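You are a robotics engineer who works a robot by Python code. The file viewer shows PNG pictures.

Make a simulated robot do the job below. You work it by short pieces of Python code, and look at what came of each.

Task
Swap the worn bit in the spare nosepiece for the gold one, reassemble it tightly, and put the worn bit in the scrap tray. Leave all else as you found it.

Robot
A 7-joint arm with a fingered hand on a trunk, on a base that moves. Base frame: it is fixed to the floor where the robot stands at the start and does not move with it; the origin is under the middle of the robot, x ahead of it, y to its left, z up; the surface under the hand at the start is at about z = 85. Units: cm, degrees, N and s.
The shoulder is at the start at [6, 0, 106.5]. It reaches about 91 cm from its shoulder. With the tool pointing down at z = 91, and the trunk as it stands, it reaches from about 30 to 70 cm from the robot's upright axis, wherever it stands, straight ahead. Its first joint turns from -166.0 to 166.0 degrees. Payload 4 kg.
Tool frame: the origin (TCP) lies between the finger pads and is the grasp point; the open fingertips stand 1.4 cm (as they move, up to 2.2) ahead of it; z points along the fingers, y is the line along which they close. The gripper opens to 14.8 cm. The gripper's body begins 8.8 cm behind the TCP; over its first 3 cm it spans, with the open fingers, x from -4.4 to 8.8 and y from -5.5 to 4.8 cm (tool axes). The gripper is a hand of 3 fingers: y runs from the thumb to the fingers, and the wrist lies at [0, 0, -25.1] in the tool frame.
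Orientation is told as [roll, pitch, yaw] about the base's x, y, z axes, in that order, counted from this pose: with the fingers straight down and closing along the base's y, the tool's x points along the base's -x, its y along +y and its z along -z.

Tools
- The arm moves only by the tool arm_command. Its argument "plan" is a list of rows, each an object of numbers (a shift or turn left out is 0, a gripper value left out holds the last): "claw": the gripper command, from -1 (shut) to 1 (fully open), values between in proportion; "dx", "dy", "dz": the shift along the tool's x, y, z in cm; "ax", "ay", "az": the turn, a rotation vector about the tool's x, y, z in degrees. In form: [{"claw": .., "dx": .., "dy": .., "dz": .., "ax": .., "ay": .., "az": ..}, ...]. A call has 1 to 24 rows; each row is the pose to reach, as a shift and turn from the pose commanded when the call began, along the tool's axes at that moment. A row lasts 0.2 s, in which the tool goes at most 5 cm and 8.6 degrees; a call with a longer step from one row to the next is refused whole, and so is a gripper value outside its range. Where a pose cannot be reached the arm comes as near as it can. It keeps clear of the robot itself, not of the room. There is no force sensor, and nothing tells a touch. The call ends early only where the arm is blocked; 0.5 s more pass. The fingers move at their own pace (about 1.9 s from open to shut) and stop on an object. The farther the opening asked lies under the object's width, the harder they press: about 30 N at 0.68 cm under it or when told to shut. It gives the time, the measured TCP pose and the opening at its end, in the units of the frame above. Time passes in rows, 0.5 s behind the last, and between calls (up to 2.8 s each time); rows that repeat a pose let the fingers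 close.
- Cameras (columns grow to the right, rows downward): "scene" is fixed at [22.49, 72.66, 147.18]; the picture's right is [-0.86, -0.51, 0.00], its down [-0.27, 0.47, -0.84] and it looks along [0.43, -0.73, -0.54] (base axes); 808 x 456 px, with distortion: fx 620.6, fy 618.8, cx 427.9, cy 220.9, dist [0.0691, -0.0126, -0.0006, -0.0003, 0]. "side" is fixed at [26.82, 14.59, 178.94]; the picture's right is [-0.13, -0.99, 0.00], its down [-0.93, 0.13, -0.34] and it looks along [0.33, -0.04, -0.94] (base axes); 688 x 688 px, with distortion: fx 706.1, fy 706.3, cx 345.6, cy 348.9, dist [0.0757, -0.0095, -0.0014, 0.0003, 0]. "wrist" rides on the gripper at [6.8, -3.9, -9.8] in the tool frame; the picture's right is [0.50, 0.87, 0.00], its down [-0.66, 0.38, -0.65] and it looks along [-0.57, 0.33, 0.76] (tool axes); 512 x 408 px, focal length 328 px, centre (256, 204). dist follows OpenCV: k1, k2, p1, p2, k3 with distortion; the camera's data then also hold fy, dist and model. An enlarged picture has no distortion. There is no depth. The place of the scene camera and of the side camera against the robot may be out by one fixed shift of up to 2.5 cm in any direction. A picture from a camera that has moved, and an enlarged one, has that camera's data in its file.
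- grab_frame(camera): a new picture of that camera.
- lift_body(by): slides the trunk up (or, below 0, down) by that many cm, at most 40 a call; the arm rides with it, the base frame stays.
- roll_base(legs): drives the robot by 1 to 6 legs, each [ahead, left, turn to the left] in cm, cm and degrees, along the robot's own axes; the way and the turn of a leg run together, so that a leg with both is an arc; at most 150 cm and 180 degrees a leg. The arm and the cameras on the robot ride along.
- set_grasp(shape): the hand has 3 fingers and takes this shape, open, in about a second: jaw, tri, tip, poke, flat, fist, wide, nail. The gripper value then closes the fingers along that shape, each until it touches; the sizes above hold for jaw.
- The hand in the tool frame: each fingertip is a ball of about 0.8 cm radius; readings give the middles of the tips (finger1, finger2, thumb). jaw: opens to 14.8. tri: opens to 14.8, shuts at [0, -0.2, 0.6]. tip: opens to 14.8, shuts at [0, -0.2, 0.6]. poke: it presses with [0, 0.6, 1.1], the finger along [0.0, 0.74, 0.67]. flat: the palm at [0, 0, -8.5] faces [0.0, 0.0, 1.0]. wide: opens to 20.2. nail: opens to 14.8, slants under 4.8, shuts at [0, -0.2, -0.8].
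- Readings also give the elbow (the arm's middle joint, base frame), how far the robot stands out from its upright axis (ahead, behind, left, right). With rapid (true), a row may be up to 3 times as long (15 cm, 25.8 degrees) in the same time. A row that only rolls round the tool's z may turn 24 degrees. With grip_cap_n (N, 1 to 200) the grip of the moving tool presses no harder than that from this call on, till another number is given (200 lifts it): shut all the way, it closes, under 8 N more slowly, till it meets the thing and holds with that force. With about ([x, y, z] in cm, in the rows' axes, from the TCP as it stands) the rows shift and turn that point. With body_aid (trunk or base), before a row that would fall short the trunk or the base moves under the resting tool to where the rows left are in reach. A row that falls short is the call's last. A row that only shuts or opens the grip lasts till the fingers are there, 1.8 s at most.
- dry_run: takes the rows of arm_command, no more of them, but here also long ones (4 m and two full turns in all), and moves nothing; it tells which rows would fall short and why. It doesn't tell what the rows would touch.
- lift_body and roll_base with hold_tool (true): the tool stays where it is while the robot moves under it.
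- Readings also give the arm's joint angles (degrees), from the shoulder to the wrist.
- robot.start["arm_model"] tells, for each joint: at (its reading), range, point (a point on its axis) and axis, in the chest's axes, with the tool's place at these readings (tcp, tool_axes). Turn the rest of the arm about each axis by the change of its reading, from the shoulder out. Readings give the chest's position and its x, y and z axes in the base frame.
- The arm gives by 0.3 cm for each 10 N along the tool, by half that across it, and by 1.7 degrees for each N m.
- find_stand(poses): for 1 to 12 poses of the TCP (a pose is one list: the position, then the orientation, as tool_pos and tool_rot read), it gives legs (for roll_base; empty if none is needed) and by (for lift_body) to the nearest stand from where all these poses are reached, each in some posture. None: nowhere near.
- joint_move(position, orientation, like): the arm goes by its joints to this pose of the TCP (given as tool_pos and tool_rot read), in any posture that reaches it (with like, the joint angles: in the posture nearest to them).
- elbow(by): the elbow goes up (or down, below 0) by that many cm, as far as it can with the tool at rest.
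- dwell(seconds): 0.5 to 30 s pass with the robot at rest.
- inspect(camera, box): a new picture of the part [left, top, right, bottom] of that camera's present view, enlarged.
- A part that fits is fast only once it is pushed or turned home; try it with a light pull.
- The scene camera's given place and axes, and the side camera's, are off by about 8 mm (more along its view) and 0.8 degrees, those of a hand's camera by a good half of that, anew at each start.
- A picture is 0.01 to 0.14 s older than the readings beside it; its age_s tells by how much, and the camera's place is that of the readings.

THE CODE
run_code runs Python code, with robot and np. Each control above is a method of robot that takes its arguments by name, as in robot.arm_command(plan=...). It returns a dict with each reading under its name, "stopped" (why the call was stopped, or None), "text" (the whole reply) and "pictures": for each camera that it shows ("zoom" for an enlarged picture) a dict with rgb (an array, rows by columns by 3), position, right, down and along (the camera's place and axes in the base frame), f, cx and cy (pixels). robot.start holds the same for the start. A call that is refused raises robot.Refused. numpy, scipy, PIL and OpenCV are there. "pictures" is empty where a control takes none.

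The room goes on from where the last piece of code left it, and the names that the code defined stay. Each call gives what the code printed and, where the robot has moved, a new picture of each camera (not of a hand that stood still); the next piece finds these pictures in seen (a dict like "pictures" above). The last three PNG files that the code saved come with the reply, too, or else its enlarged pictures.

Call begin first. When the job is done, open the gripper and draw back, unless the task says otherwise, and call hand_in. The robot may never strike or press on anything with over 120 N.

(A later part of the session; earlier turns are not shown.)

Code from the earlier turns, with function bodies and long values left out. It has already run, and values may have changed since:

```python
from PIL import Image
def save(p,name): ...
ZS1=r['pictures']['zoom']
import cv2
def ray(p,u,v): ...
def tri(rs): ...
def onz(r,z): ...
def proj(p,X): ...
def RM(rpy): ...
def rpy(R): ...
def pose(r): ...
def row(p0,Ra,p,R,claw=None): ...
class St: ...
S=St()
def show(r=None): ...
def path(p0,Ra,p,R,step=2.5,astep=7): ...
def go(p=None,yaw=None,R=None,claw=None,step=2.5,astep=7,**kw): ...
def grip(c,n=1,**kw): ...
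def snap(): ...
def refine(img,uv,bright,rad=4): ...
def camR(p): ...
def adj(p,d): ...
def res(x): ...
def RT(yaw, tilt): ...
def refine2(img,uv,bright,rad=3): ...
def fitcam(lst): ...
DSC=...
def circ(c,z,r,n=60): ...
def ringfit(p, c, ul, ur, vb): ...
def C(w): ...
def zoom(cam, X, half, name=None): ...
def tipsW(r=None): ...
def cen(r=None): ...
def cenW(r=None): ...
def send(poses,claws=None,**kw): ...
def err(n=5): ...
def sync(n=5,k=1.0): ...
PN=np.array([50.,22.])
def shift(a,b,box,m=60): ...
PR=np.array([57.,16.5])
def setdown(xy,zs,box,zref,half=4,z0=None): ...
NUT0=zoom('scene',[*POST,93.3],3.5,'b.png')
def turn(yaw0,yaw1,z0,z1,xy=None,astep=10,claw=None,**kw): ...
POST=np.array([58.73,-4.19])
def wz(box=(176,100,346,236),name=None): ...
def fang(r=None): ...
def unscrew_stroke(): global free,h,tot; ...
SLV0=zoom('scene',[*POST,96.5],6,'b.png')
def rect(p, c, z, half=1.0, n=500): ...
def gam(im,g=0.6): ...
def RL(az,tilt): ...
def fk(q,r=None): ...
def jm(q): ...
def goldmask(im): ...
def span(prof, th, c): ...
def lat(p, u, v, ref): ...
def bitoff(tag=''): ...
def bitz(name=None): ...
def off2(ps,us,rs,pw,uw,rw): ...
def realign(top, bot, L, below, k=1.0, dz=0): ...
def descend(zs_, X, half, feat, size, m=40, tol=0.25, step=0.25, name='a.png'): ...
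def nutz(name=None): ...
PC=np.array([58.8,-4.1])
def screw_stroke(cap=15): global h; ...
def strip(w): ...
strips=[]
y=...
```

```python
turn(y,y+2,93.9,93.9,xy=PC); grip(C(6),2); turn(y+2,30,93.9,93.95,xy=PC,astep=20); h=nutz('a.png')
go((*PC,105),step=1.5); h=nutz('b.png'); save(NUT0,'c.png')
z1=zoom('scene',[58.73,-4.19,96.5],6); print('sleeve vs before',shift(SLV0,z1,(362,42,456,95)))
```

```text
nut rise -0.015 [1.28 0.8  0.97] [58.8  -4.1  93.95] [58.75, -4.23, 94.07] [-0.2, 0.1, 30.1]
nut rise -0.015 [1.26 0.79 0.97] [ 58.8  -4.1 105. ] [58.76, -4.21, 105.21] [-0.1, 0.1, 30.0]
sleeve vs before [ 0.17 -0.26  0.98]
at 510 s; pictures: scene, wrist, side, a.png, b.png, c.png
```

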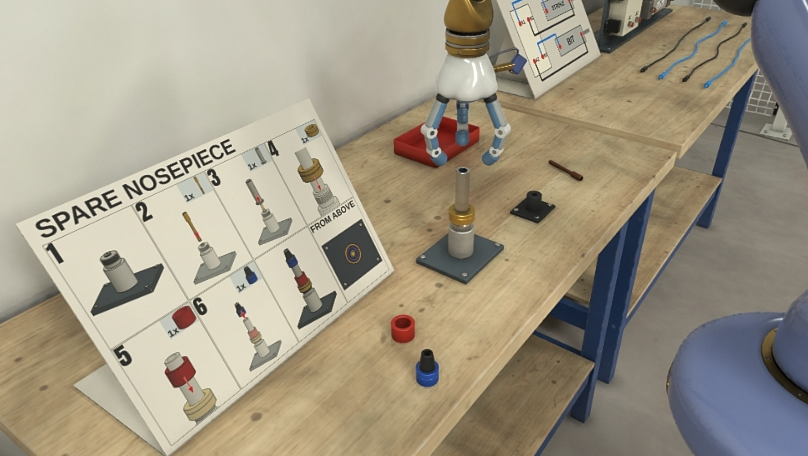

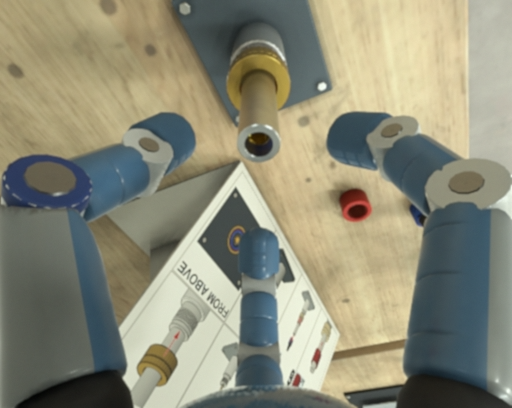

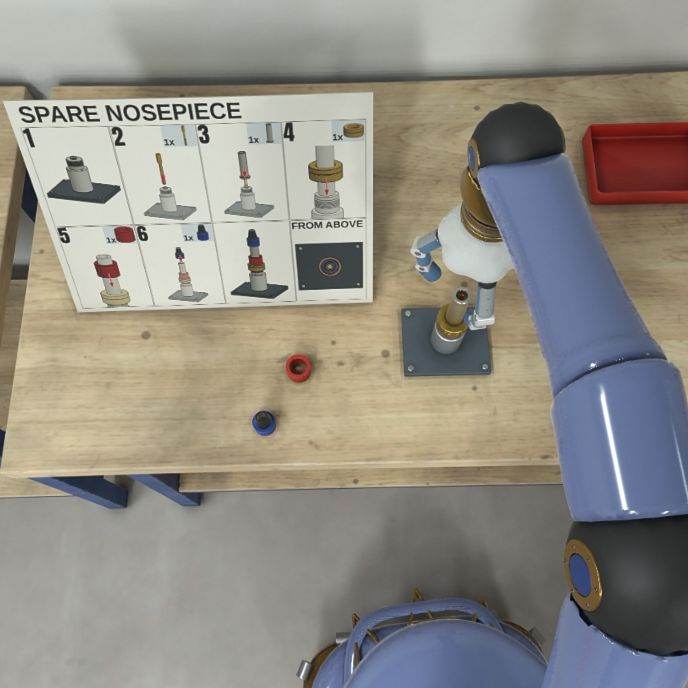

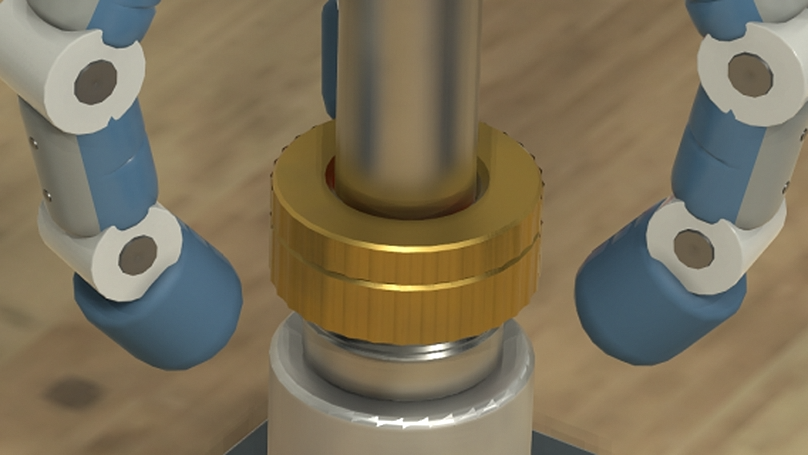

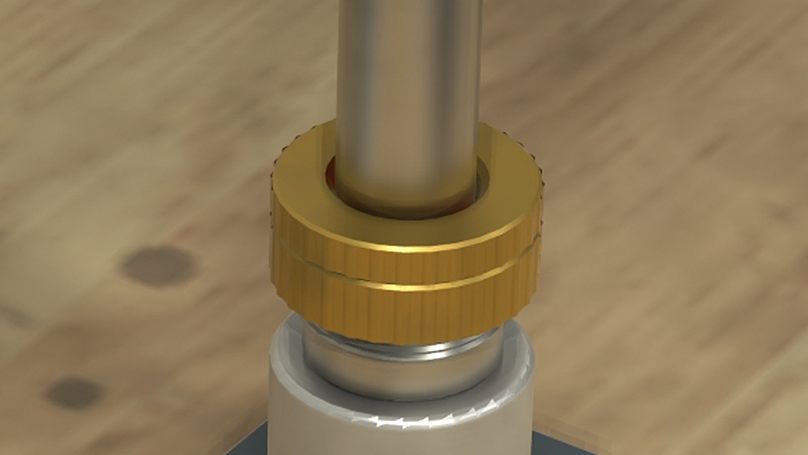

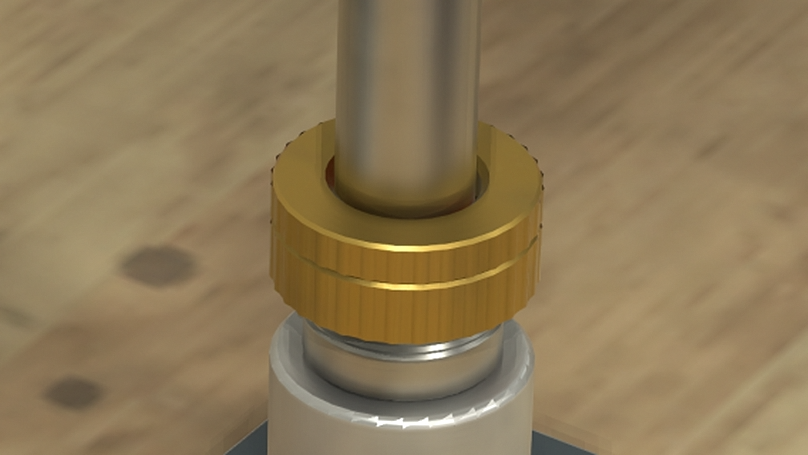

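```python
go((*PC,96),step=1.5); go((*PC,93.9),step=0.6); grip(-1,2,grip_cap_n=10); grip(-1,2,grip_cap_n=30); show()
y=30; strips=[]
for k in range(8):
    y1=y-3
    turn(y,y1,93.9,93.9,xy=PC,astep=4); y=y1; w=wz(); strips.append(cv2.resize(gam(w['rgb'][80:180,130:390],0.8),None,fx=1.5,fy=1.5))
    lag=S.r['tool_rot'][2]-y
    print(y,'lag %.1f'%lag,fang()); nutz()
    if lag>1.6: break
while len(strips)<8: strips.append(strips[0]*0)
Image.fromarray(np.hstack([np.vstack(strips[:4]),np.vstack(strips[4:])])).save('a.png')
```

```text
t 516.9 pos [58.8, -4.18, 93.94] rot [-0.2, 0.1, 30.2] w 3.9 tips [[2.13, 1.4, 0.45], [-1.99, 1.26, 0.49], [0.01, -2.61, 0.48]] J [16.5, 37.3, 18.3, 83.0, -12.7, 61.7, -115.9] stop None
27 lag 0.5 -1.9
nut rise -0.022 [0.26 1.22 0.97] [58.8 -4.1 93.9] [58.79, -4.21, 93.95] [-0.2, 0.3, 27.5]
24 lag 0.4 -4.4
nut rise -0.022 [0.23 1.22 0.97] [58.8 -4.1 93.9] [58.75, -4.19, 93.95] [-0.1, -0.1, 24.4]
21 lag 0.7 -5.0
nut rise -0.022 [0.2  1.22 0.97] [58.8 -4.1 93.9] [58.74, -4.17, 93.94] [-0.2, 0.0, 21.7]
18 lag 0.5 -3.3
nut rise -0.023 [0.15 1.23 0.97] [58.8 -4.1 93.9] [58.79, -4.21, 93.95] [-0.1, 0.1, 18.5]
15 lag 1.1 -0.6
nut rise -0.023 [0.17 1.23 0.97] [58.8 -4.1 93.9] [58.69, -4.1, 93.9] [0.0, 0.1, 16.1]
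12 lag 1.2 -1.4
nut rise -0.023 [0.18 1.23 0.97] [58.8 -4.1 93.9] [58.69, -4.1, 93.91] [0.0, -0.1, 13.2]
9 lag 0.8 -3.2
nut rise -0.023 [0.17 1.23 0.97] [58.8 -4.1 93.9] [58.7, -4.1, 93.93] [0.2, -0.1, 9.8]
6 lag 1.4 -3.9
nut rise -0.023 [0.18 1.23 0.97] [58.8 -4.1 93.9] [58.71, -4.09, 93.92] [0.0, 0.0, 7.4]
at 521 s; pictures: scene, wrist, side, a.png
```

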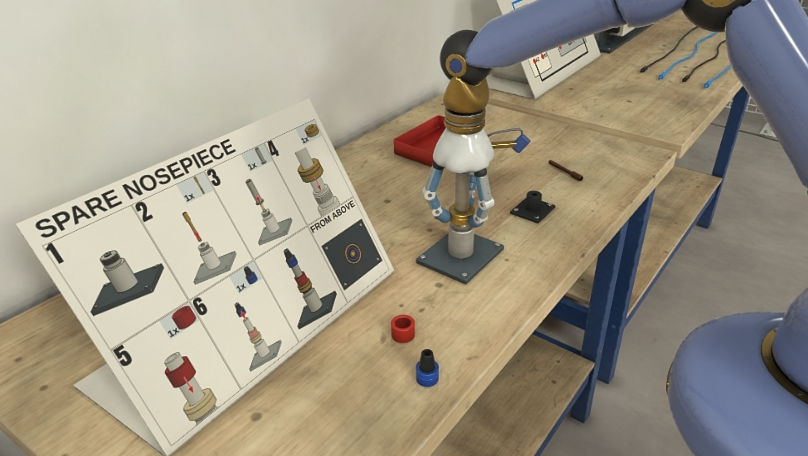

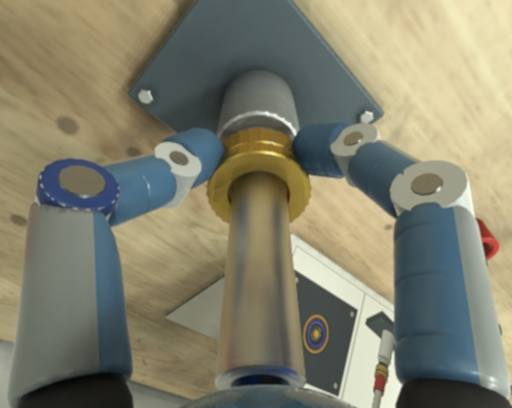

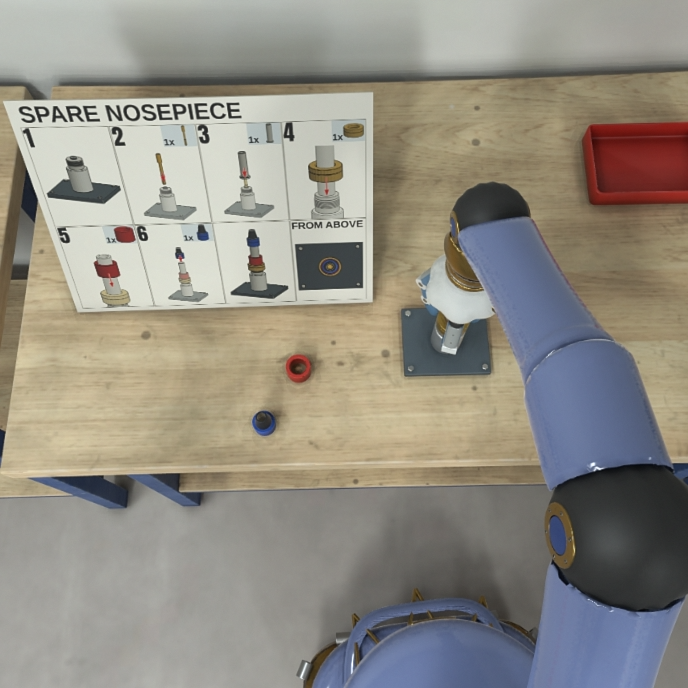

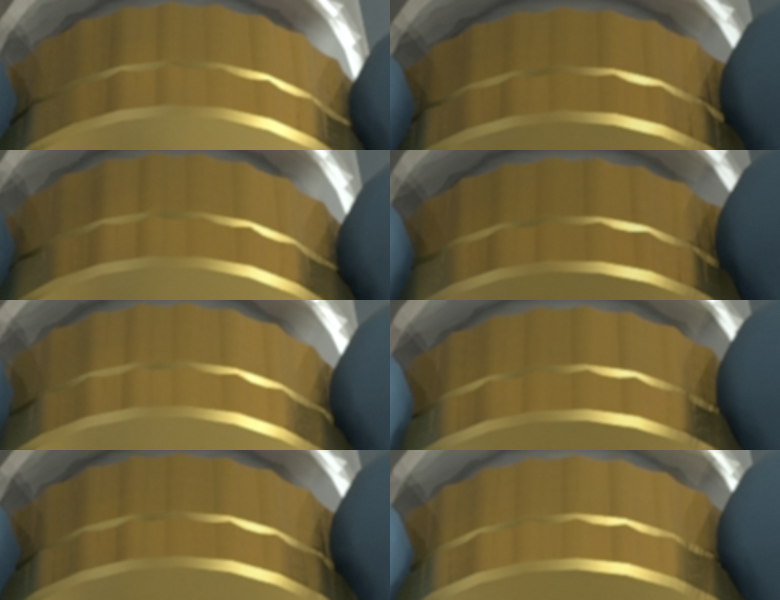

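```python
grip(C(6),2); turn(y,30,93.9,93.95,xy=PC); nutz(); go((*PC,105),step=1.5)
go((56,8,105),claw=C(5.2)); go((*PR,98)); go((*PR,89.5),step=2); go((*PR,86.8),step=0.6); show()
z1=zoom('scene',[*PR,87],4,'a.png'); w=wz(name='b.png')
```

```text
nut rise -0.015 [1.27 0.8  0.97] [58.8  -4.1  93.95] [58.65, -4.21, 94.22] [0.1, 0.0, 30.2]
t 532.0 pos [56.94, 16.28, 86.76] rot [0.1, 0.0, 30.3] w 5.06 tips [[2.92, 1.74, 0.61], [-3.02, 1.68, 0.59], [0.03, -3.43, 0.56]] J [-5.8, 44.0, 18.2, 84.9, -15.6, 53.6, -91.6] stop None
at 532 s; pictures: scene, wrist, side, a.png, b.png
```

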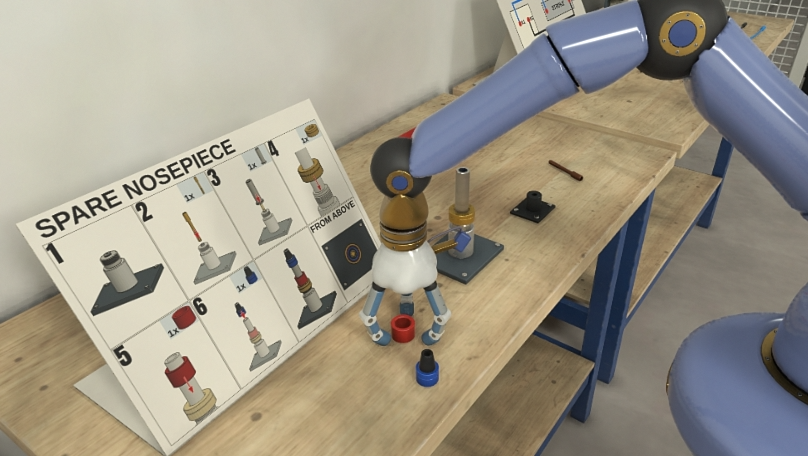

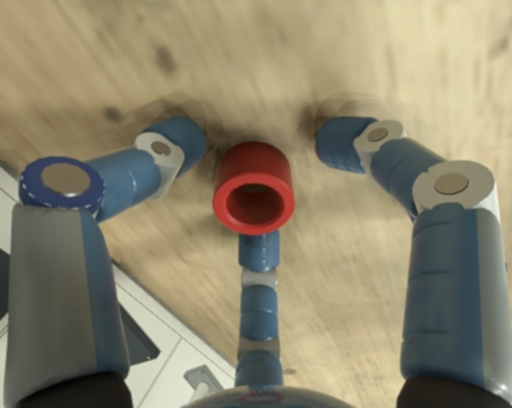

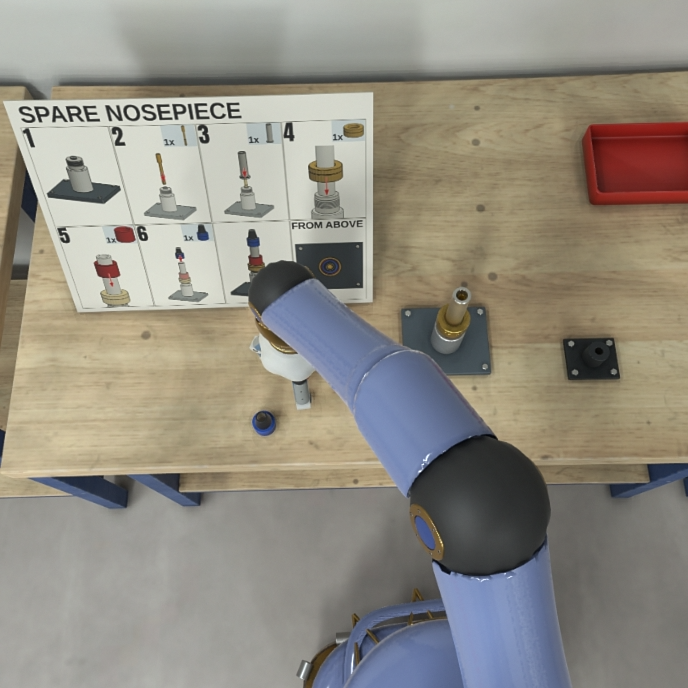

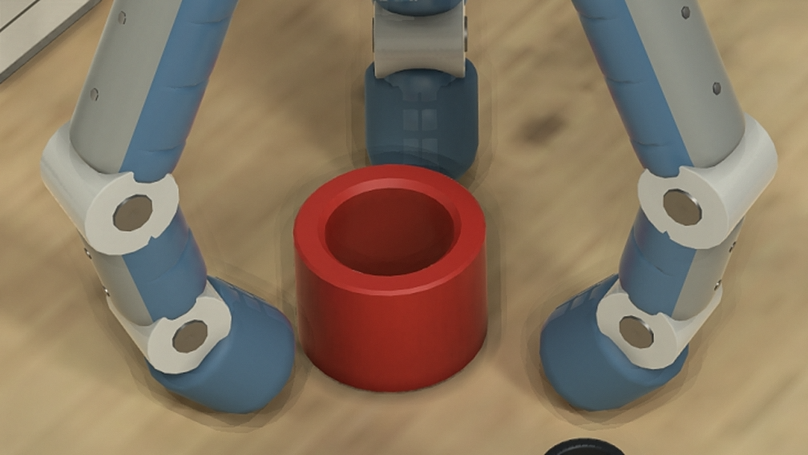

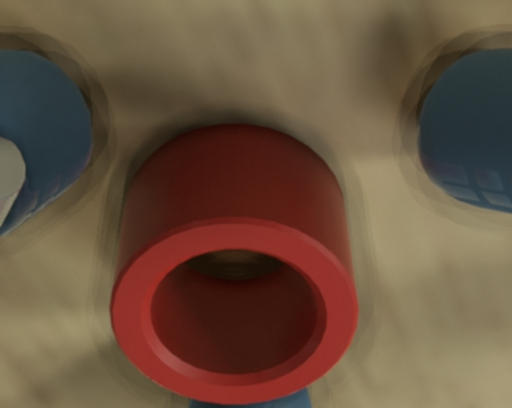

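```python
go(S.p+[0.36,0.12,0]); wz(name='a.png')
grip(C(4.0),1); r=grip(-1,3,grip_cap_n=5); r=grip(-1,2,grip_cap_n=14); show(); print(cen(),cenW())
p=S.p.copy(); go(p+[0,0,1.5],step=0.4); go((p[0],p[1],105),step=2); go((*PC,105.5),step=2); go((*PC,103.7),step=0.5); show()
zs=zoom('scene',[58.73,-4.19,102],3.2,'b.png'); w=wz(name='c.png')
```

```text
t 535.1 pos [57.13, 16.52, 86.7] rot [0.1, 0.0, 30.3] w 3.14 tips [[1.79, 1.07, 0.42], [-1.96, 1.11, 0.54], [0.02, -2.17, 0.5]] J [-6.0, 44.6, 18.2, 83.7, -15.6, 54.2, -91.7] stop None
(array([-0.1 , -0.  ,  0.49]), np.float64(2.1703386806899823)) (array([57.21, 16.57, 86.21]), np.float64(2.7406773613799644))
t 542.3 pos [58.68, -4.09, 103.71] rot [0.1, 0.0, 30.3] w 3.12 tips [[1.88, 0.99, 0.48], [-1.96, 1.11, 0.54], [-0.06, -2.36, 0.53]] J [16.2, 32.4, 18.6, 72.8, -10.1, 76.4, -118.1] stop None
at 542 s; pictures: scene, wrist, side, a.png, b.png, c.png
```

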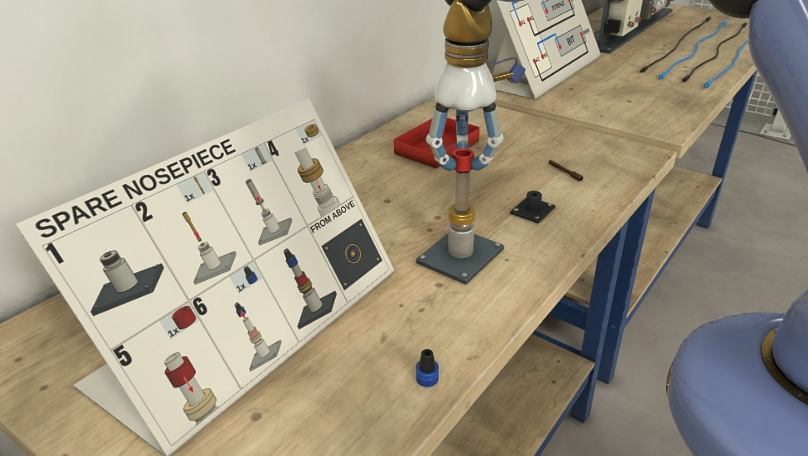

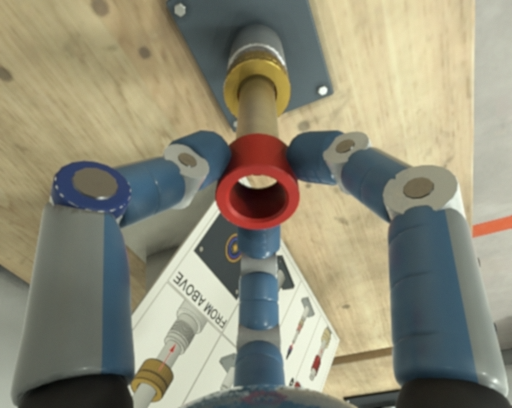

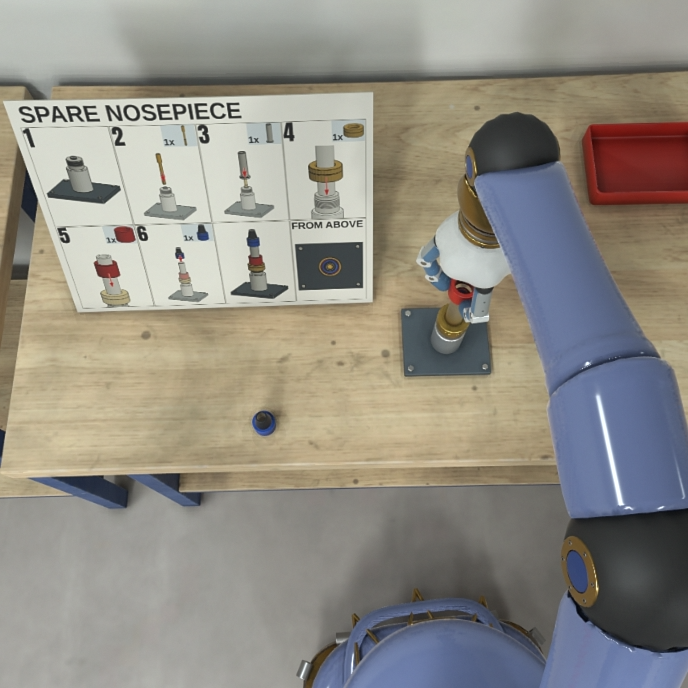

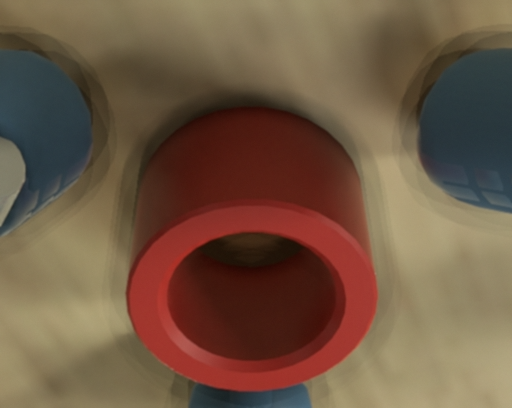

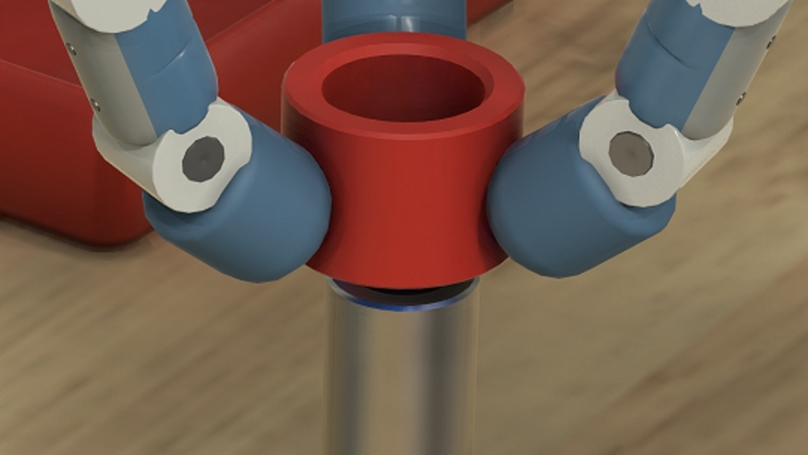

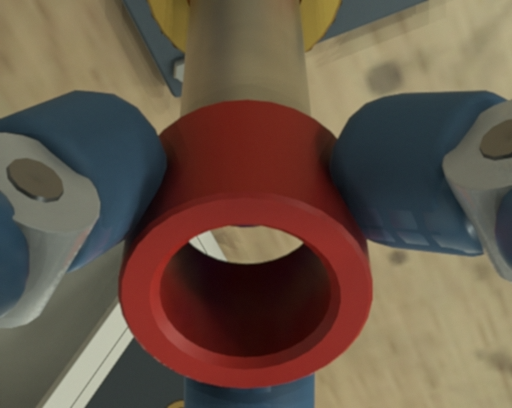

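```python
o=off2(zs,(403.5,85),(404,280),w,(246,290),(245.5,100)); print(o)
go(S.p+[-0.5*o[0],-0.5*o[1],-0.25],step=0.2)
zt=descend((103.2,102.9,102.6,102.2,101.6,101),[58.73,-4.19,101],4,-0.5,(45,-10,60),m=45,step=0.2,tol=0.22)
```

```text
[0.06 0.07]
z 103.20 [58.66, -4.31, 103.27] [ 0.07 13.65  0.99] cmd 0.25 seen 0.27
z 102.90 [58.65, -4.24, 102.89] [-2.91 15.84  1.  ] cmd 0.55 seen 0.57
z 102.60 [58.79, -4.33, 102.65] [-0.93 20.14  1.  ] cmd 0.85 seen 0.97
z 102.20 [58.67, -4.13, 102.12] [-1.36 15.9   1.  ] cmd 1.25 seen 1.28
z 101.60 [58.75, -4.09, 101.73] [ 1.61 33.91  0.86] cmd 1.85 seen 1.95
z 101.00 [58.67, -4.19, 100.98] [-10.55  30.15   0.75] cmd 2.45 seen 2.55
at 548 s; pictures: scene, wrist, side, a.png
```

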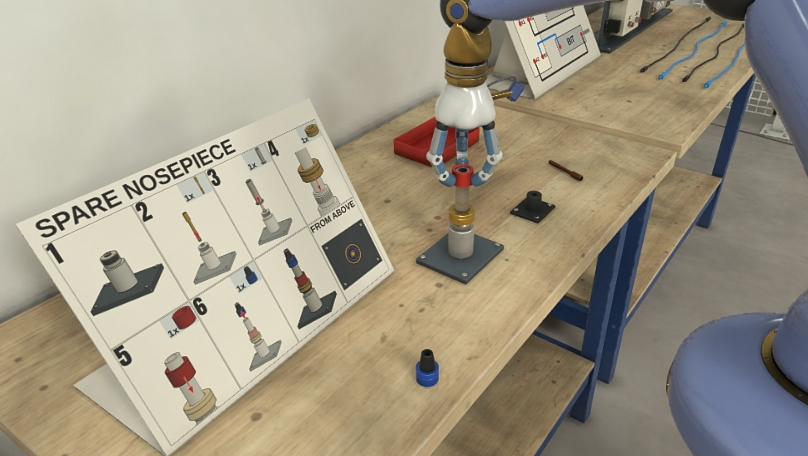

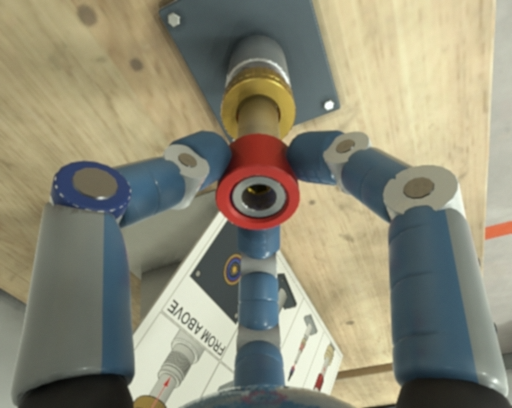

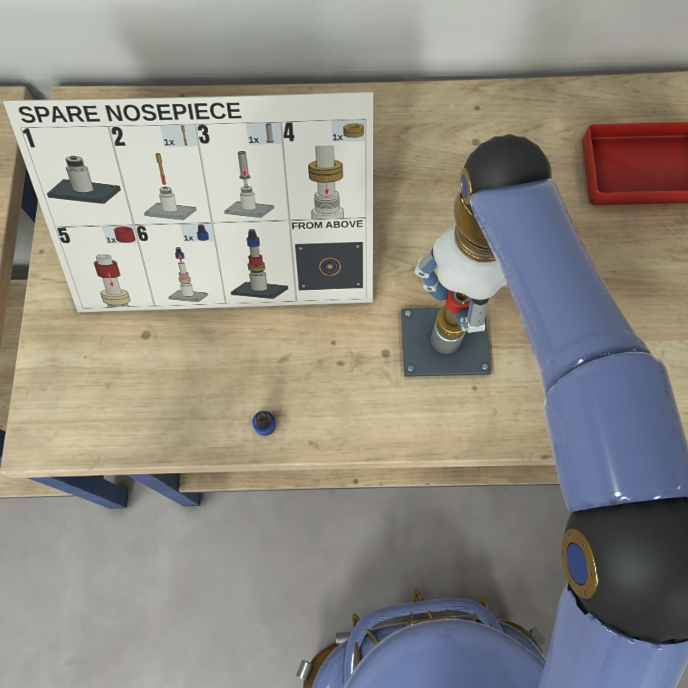

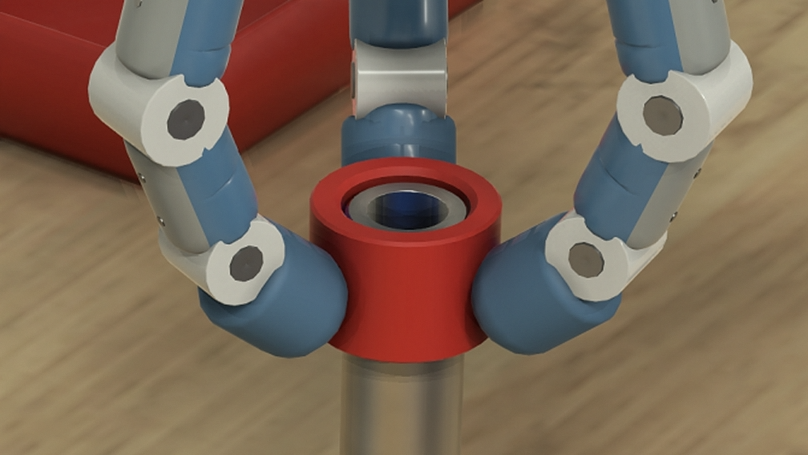

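```python
zt=descend((100,99,98,97,96.5,96.25,96.05,95.9),[58.73,-4.19,97.5],4.5,-0.5,(75,-15,65),m=55,step=0.3,tol=0.22)
print(zt)
```

```text
z 100.00 [58.85, -4.13, 100.07] [-0.49 45.84  0.8 ] cmd 1.00 seen 1.01
z 99.00 [58.63, -4.25, 99.05] [ 1.95 41.91  0.99] cmd 2.00 seen 1.94
z 98.00 [58.75, -4.16, 98.04] [-3.09 43.41  0.99] cmd 3.00 seen 2.92
z 97.00 [58.56, -4.11, 96.98] [ 1.85 47.02  0.99] cmd 4.00 seen 3.99
z 96.50 [58.58, -4.24, 96.47] [ 0.36 22.11  0.99] cmd 4.50 seen 4.50
z 96.25 [58.67, -4.32, 96.23] [-2.02 13.93  1.  ] cmd 4.75 seen 4.82
z 96.05 [58.72, -4.14, 96.14] [-1.05  7.23  1.  ] cmd 4.95 seen 4.99
z 95.90 [58.68, -4.16, 96.12] [2.5  0.34 0.99] cmd 5.10 seen 4.99
96.00573046764366
at 555 s; pictures: scene, wrist, side, a.png
```

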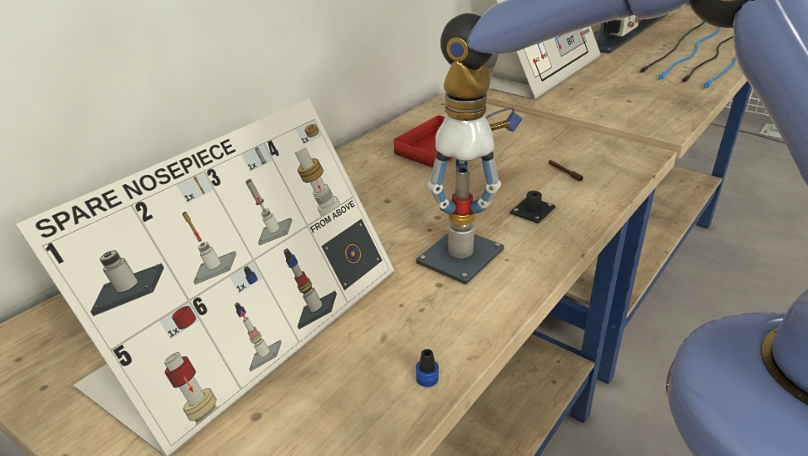

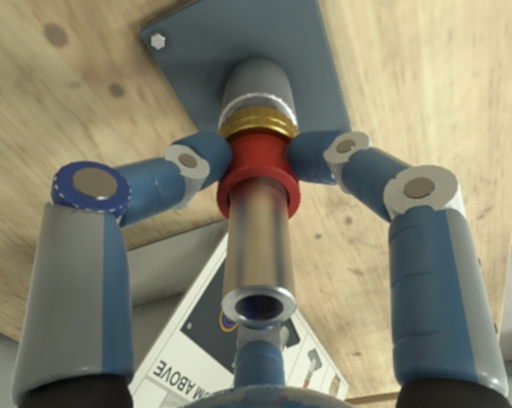

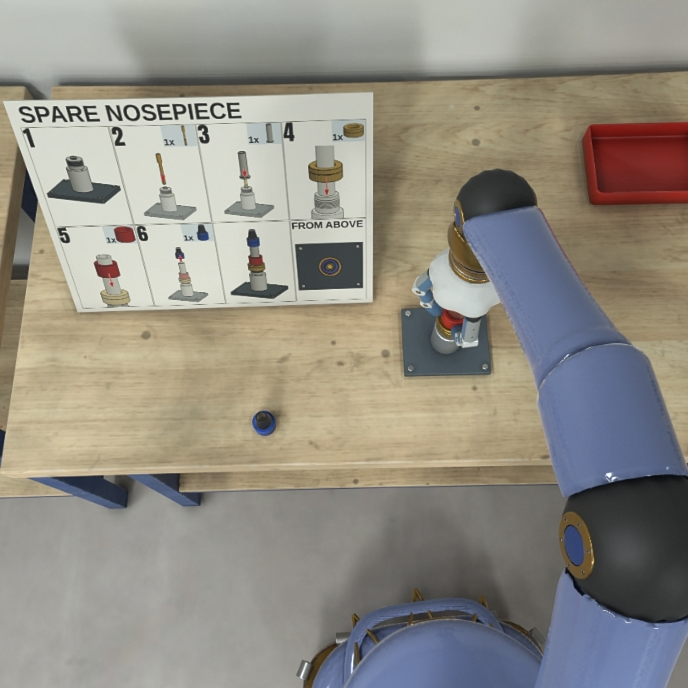

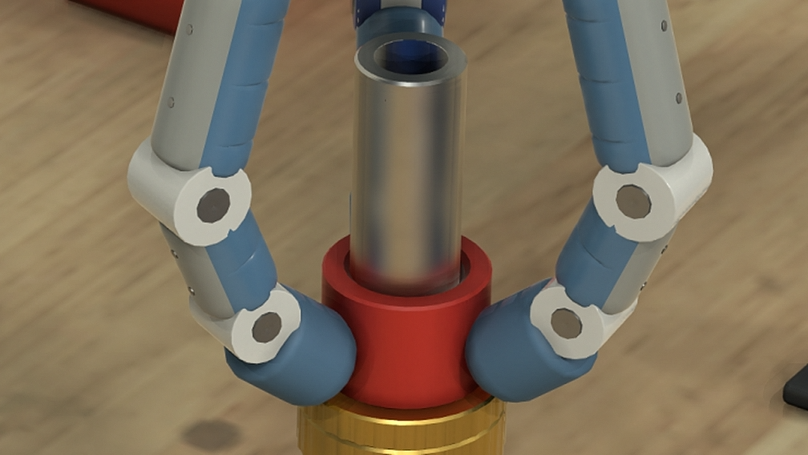

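```python
go((*S.p[:2],96.05)); grip(C(3.9),2); grip(C(5.2),2); go((*S.p[:2],105),step=1.5)
go((52,12,105)); PN2=PN+[0.25,0.12]; go((*PN2,98)); go((*PN2,89.5),step=2); go((*PN2,86.65),step=0.6); show()
z1=zoom('scene',[*PN,87],4,'a.png'); w=wz((176,110,346,270),name='b.png')
```

```text
t 565.2 pos [50.14, 22.12, 86.73] rot [0.1, 0.0, 30.3] w 5.31 tips [[2.93, 1.66, 0.53], [-2.88, 1.72, 0.62], [0.04, -3.36, 0.51]] J [-10.9, 38.7, 21.4, 96.1, -17.6, 48.6, -80.4] stop None
at 565 s; pictures: scene, wrist, side, a.png, b.png
```

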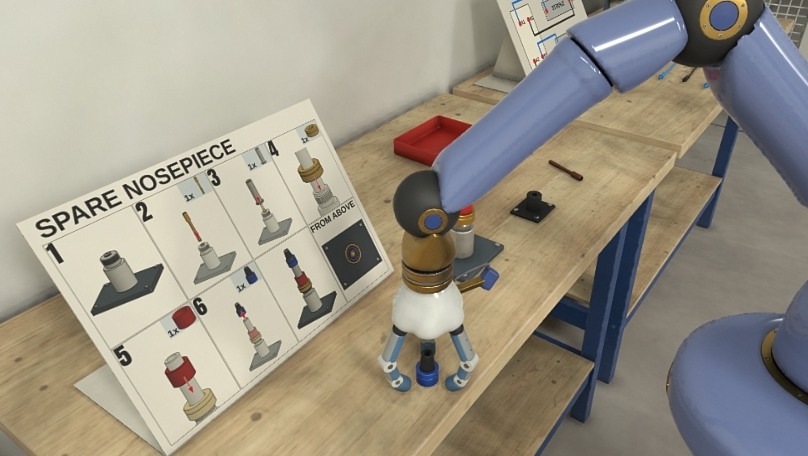

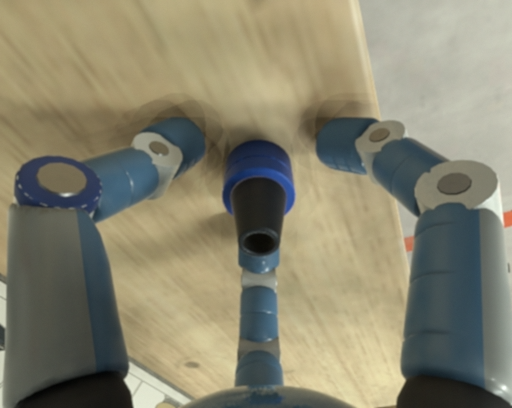

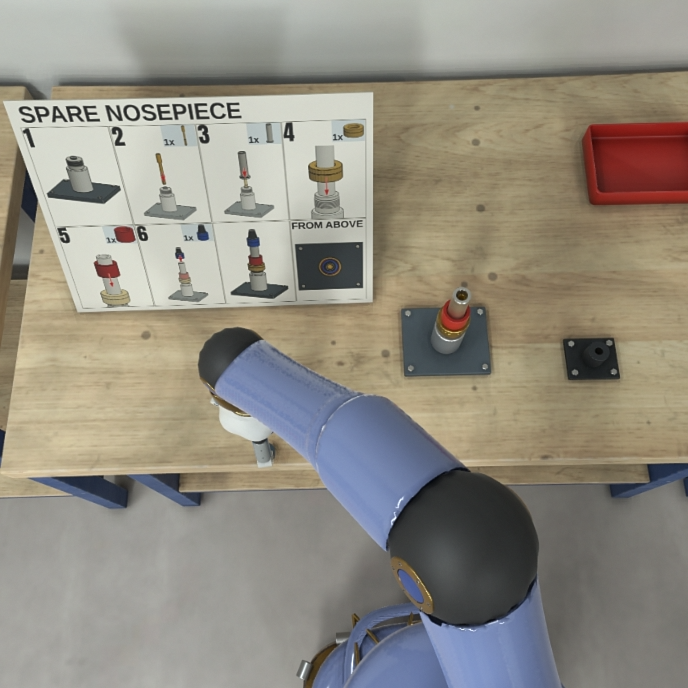

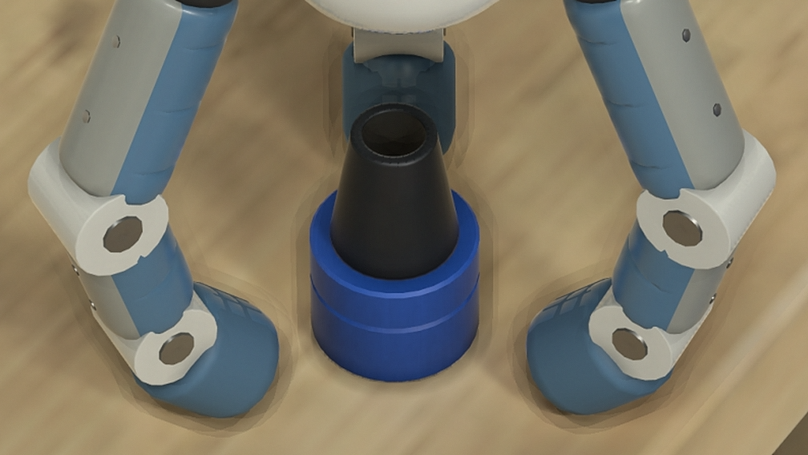

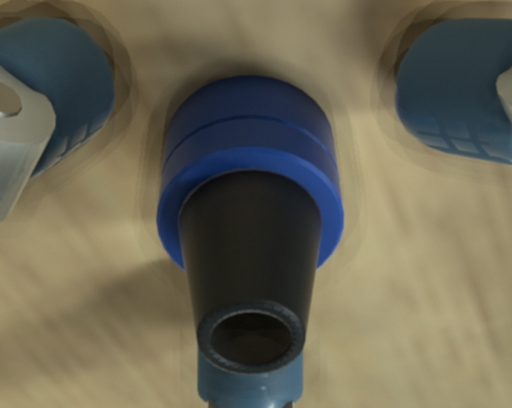

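```python
go(S.p+[0.08,0.02,0]); grip(C(3.7),1); r=grip(-1,3,grip_cap_n=5); r=grip(-1,2,grip_cap_n=14); r=grip(-1,2,grip_cap_n=28); show(); print(cen(),cenW())
p=S.p.copy(); go(p+[0,0,1.5],step=0.4); go((p[0],p[1],105),step=2); go((*PC,105.5),step=2); go((*PC,103.5),step=0.5); show()
zs=zoom('scene',[58.73,-4.19,103.3],3.6,'b.png'); w=wz((166,100,356,270),name='c.png')
```

```text
t 569.8 pos [50.27, 21.96, 86.66] rot [0.1, 0.0, 30.3] w 2.5 tips [[1.69, 1.03, 0.44], [-1.74, 0.92, 0.52], [0.01, -1.88, 0.49]] J [-11.0, 38.8, 21.4, 95.9, -17.7, 48.7, -80.4] stop None
(array([0.  , 0.06, 0.48]), np.float64(1.9432829231323936)) (array([50.23, 22.01, 86.18]), np.float64(2.286565846264787))
t 577.7 pos [58.86, -4.16, 103.5] rot [-0.2, 0.2, 30.2] w 2.49 tips [[1.72, 0.9, 0.47], [-1.74, 0.92, 0.52], [0.01, -1.88, 0.49]] J [16.7, 32.7, 19.6, 73.0, -11.0, 76.1, -117.5] stop None
at 578 s; pictures: scene, wrist, side, b.png, c.png
```

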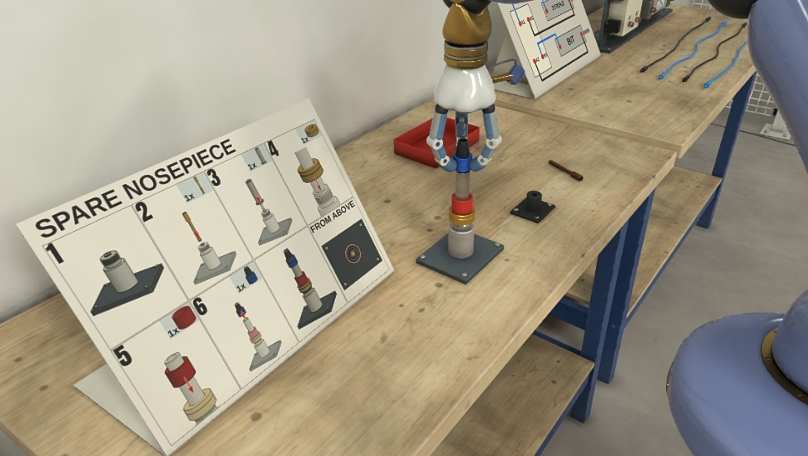

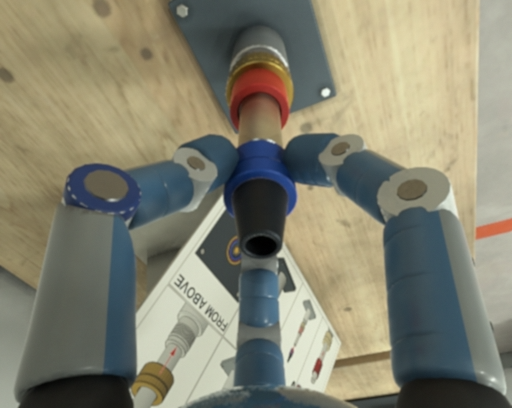

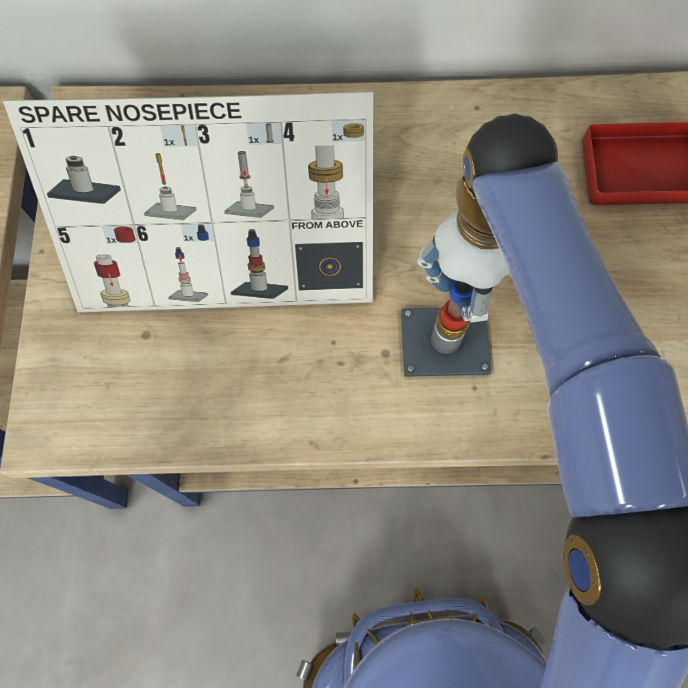

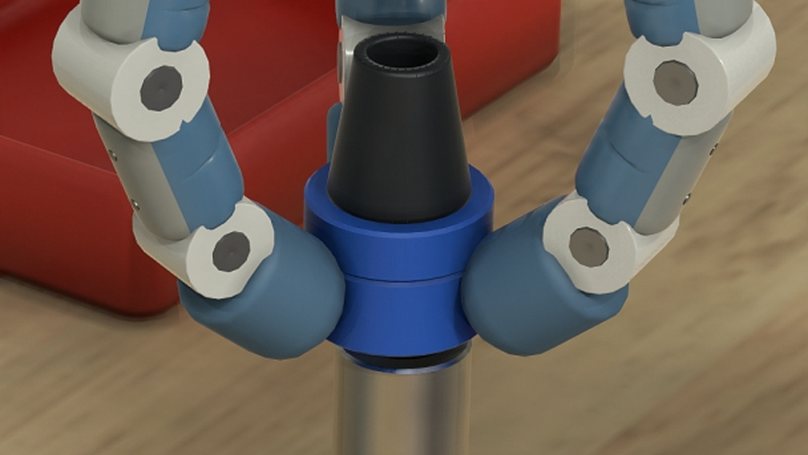

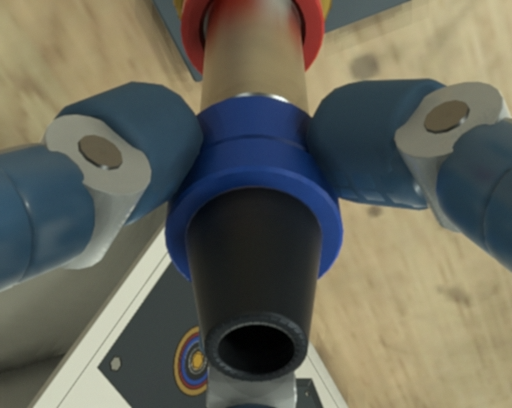

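```python
o=off2(zs,(399.5,195),(404.5,345),w,(254.5,225),(253.5,90)); print(o)
go(S.p+[-0.6*o[0],-0.6*o[1],-0.3],step=0.15); show()
zs=zoom('scene',[58.73,-4.19,103.3],3.6,'b.png'); w=wz((166,100,356,270),name='c.png')
```

```text
[0.09 0.16]
t 578.6 pos [58.69, -4.31, 103.15] rot [-0.2, 0.1, 30.2] w 2.49 tips [[1.72, 0.9, 0.47], [-1.74, 0.92, 0.52], [0.01, -1.88, 0.49]] J [16.9, 32.6, 19.6, 73.8, -11.0, 75.4, -117.6] stop None
at 579 s; pictures: scene, wrist, side, b.png, c.png
```

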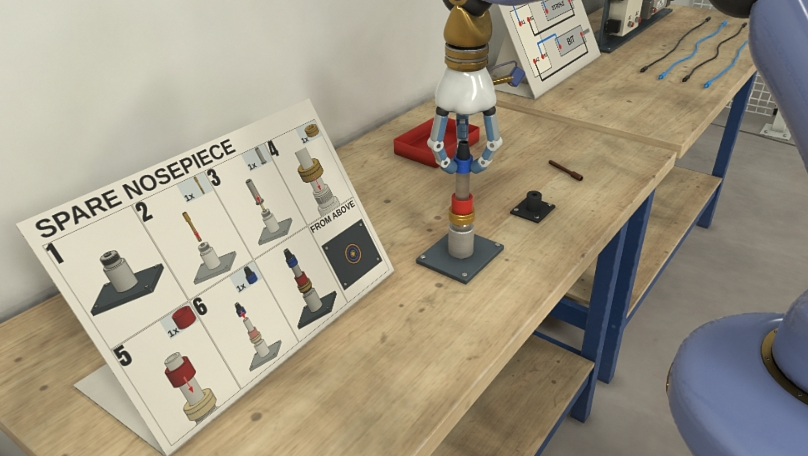

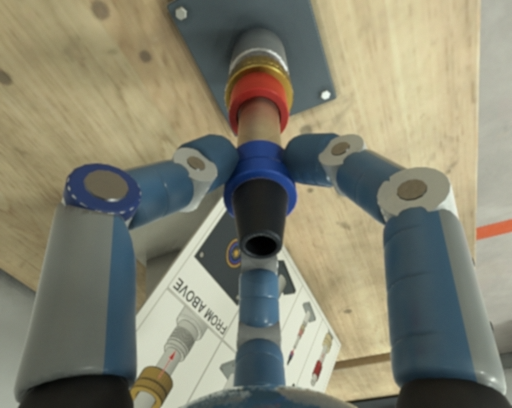

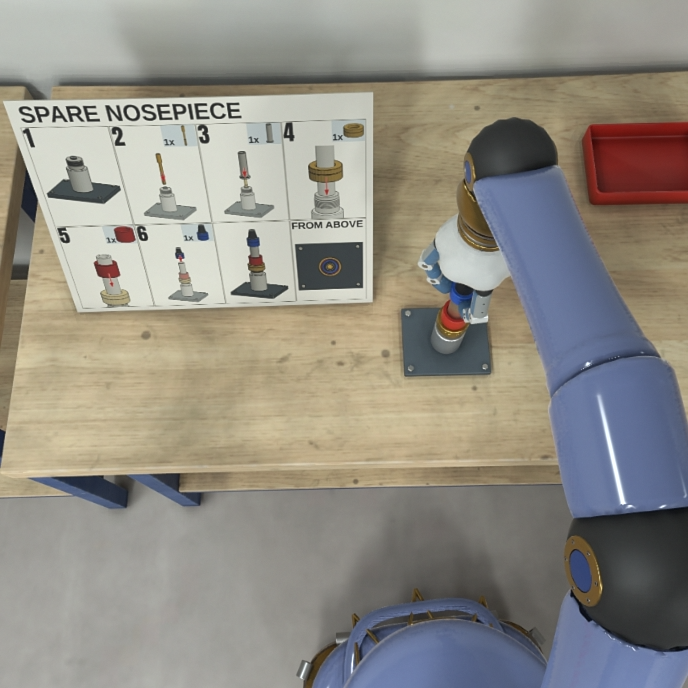

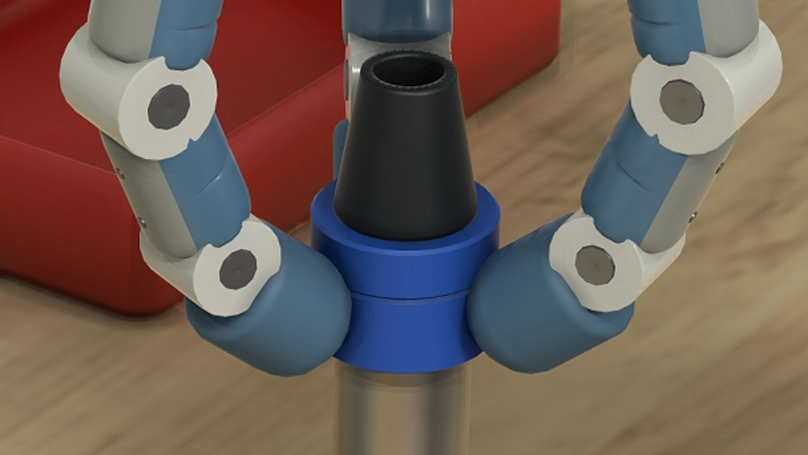

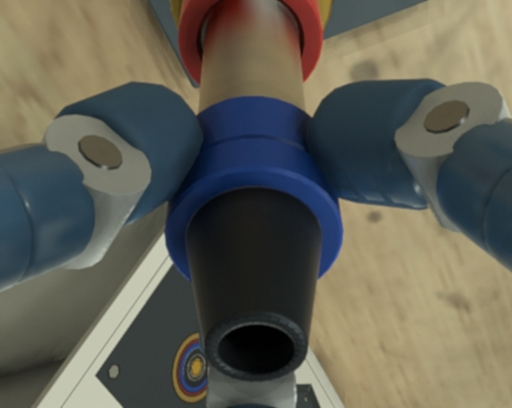

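```python
def nosez(name=None):
    z=robot.inspect(camera='scene',box=[400,143,530,219])['pictures']['zoom']
    if name: save(z,name)
    k=(proj(adj(z,DSC),[*POST,102])-proj(adj(z,DSC),[*POST,103]))[1]
    s=shift(ZS1,z,(362,120,426,192),m=70); return -s[1]/k,s
XY=S.p[:2]+[0,-0.02]
for z in (102.95,102.7,102.45,102.2,101.95,101.7,101.5,101.3):
    go((*XY,z),step=0.15); hn,s=nosez('a.png'); print(z,S.r['tool_pos'],'above home %.3f'%hn,'lag %.2f'%(hn-(z-101.85)),s)
    if hn-(z-101.85)>0.62: break
```

```text
102.95 [58.65, -4.27, 103.05] above home 1.198 lag 0.10 [  1.96 -41.76   0.97]
102.7 [58.76, -4.24, 102.82] above home 0.976 lag 0.13 [  1.27 -34.04   0.98]
102.45 [58.76, -4.25, 102.67] above home 0.817 lag 0.22 [  1.88 -28.48   0.97]
102.2 [58.76, -4.38, 102.45] above home 0.629 lag 0.28 [  2.02 -21.94   0.98]
101.95 [58.74, -4.29, 102.14] above home 0.514 lag 0.41 [  1.83 -17.92   0.98]
101.7 [58.75, -4.28, 102.15] above home 0.441 lag 0.59 [  3.45 -15.37   0.97]
101.5 [58.69, -4.31, 101.99] above home 0.390 lag 0.74 [  2.23 -13.59   0.97]
at 583 s; pictures: scene, wrist, side, a.png
```

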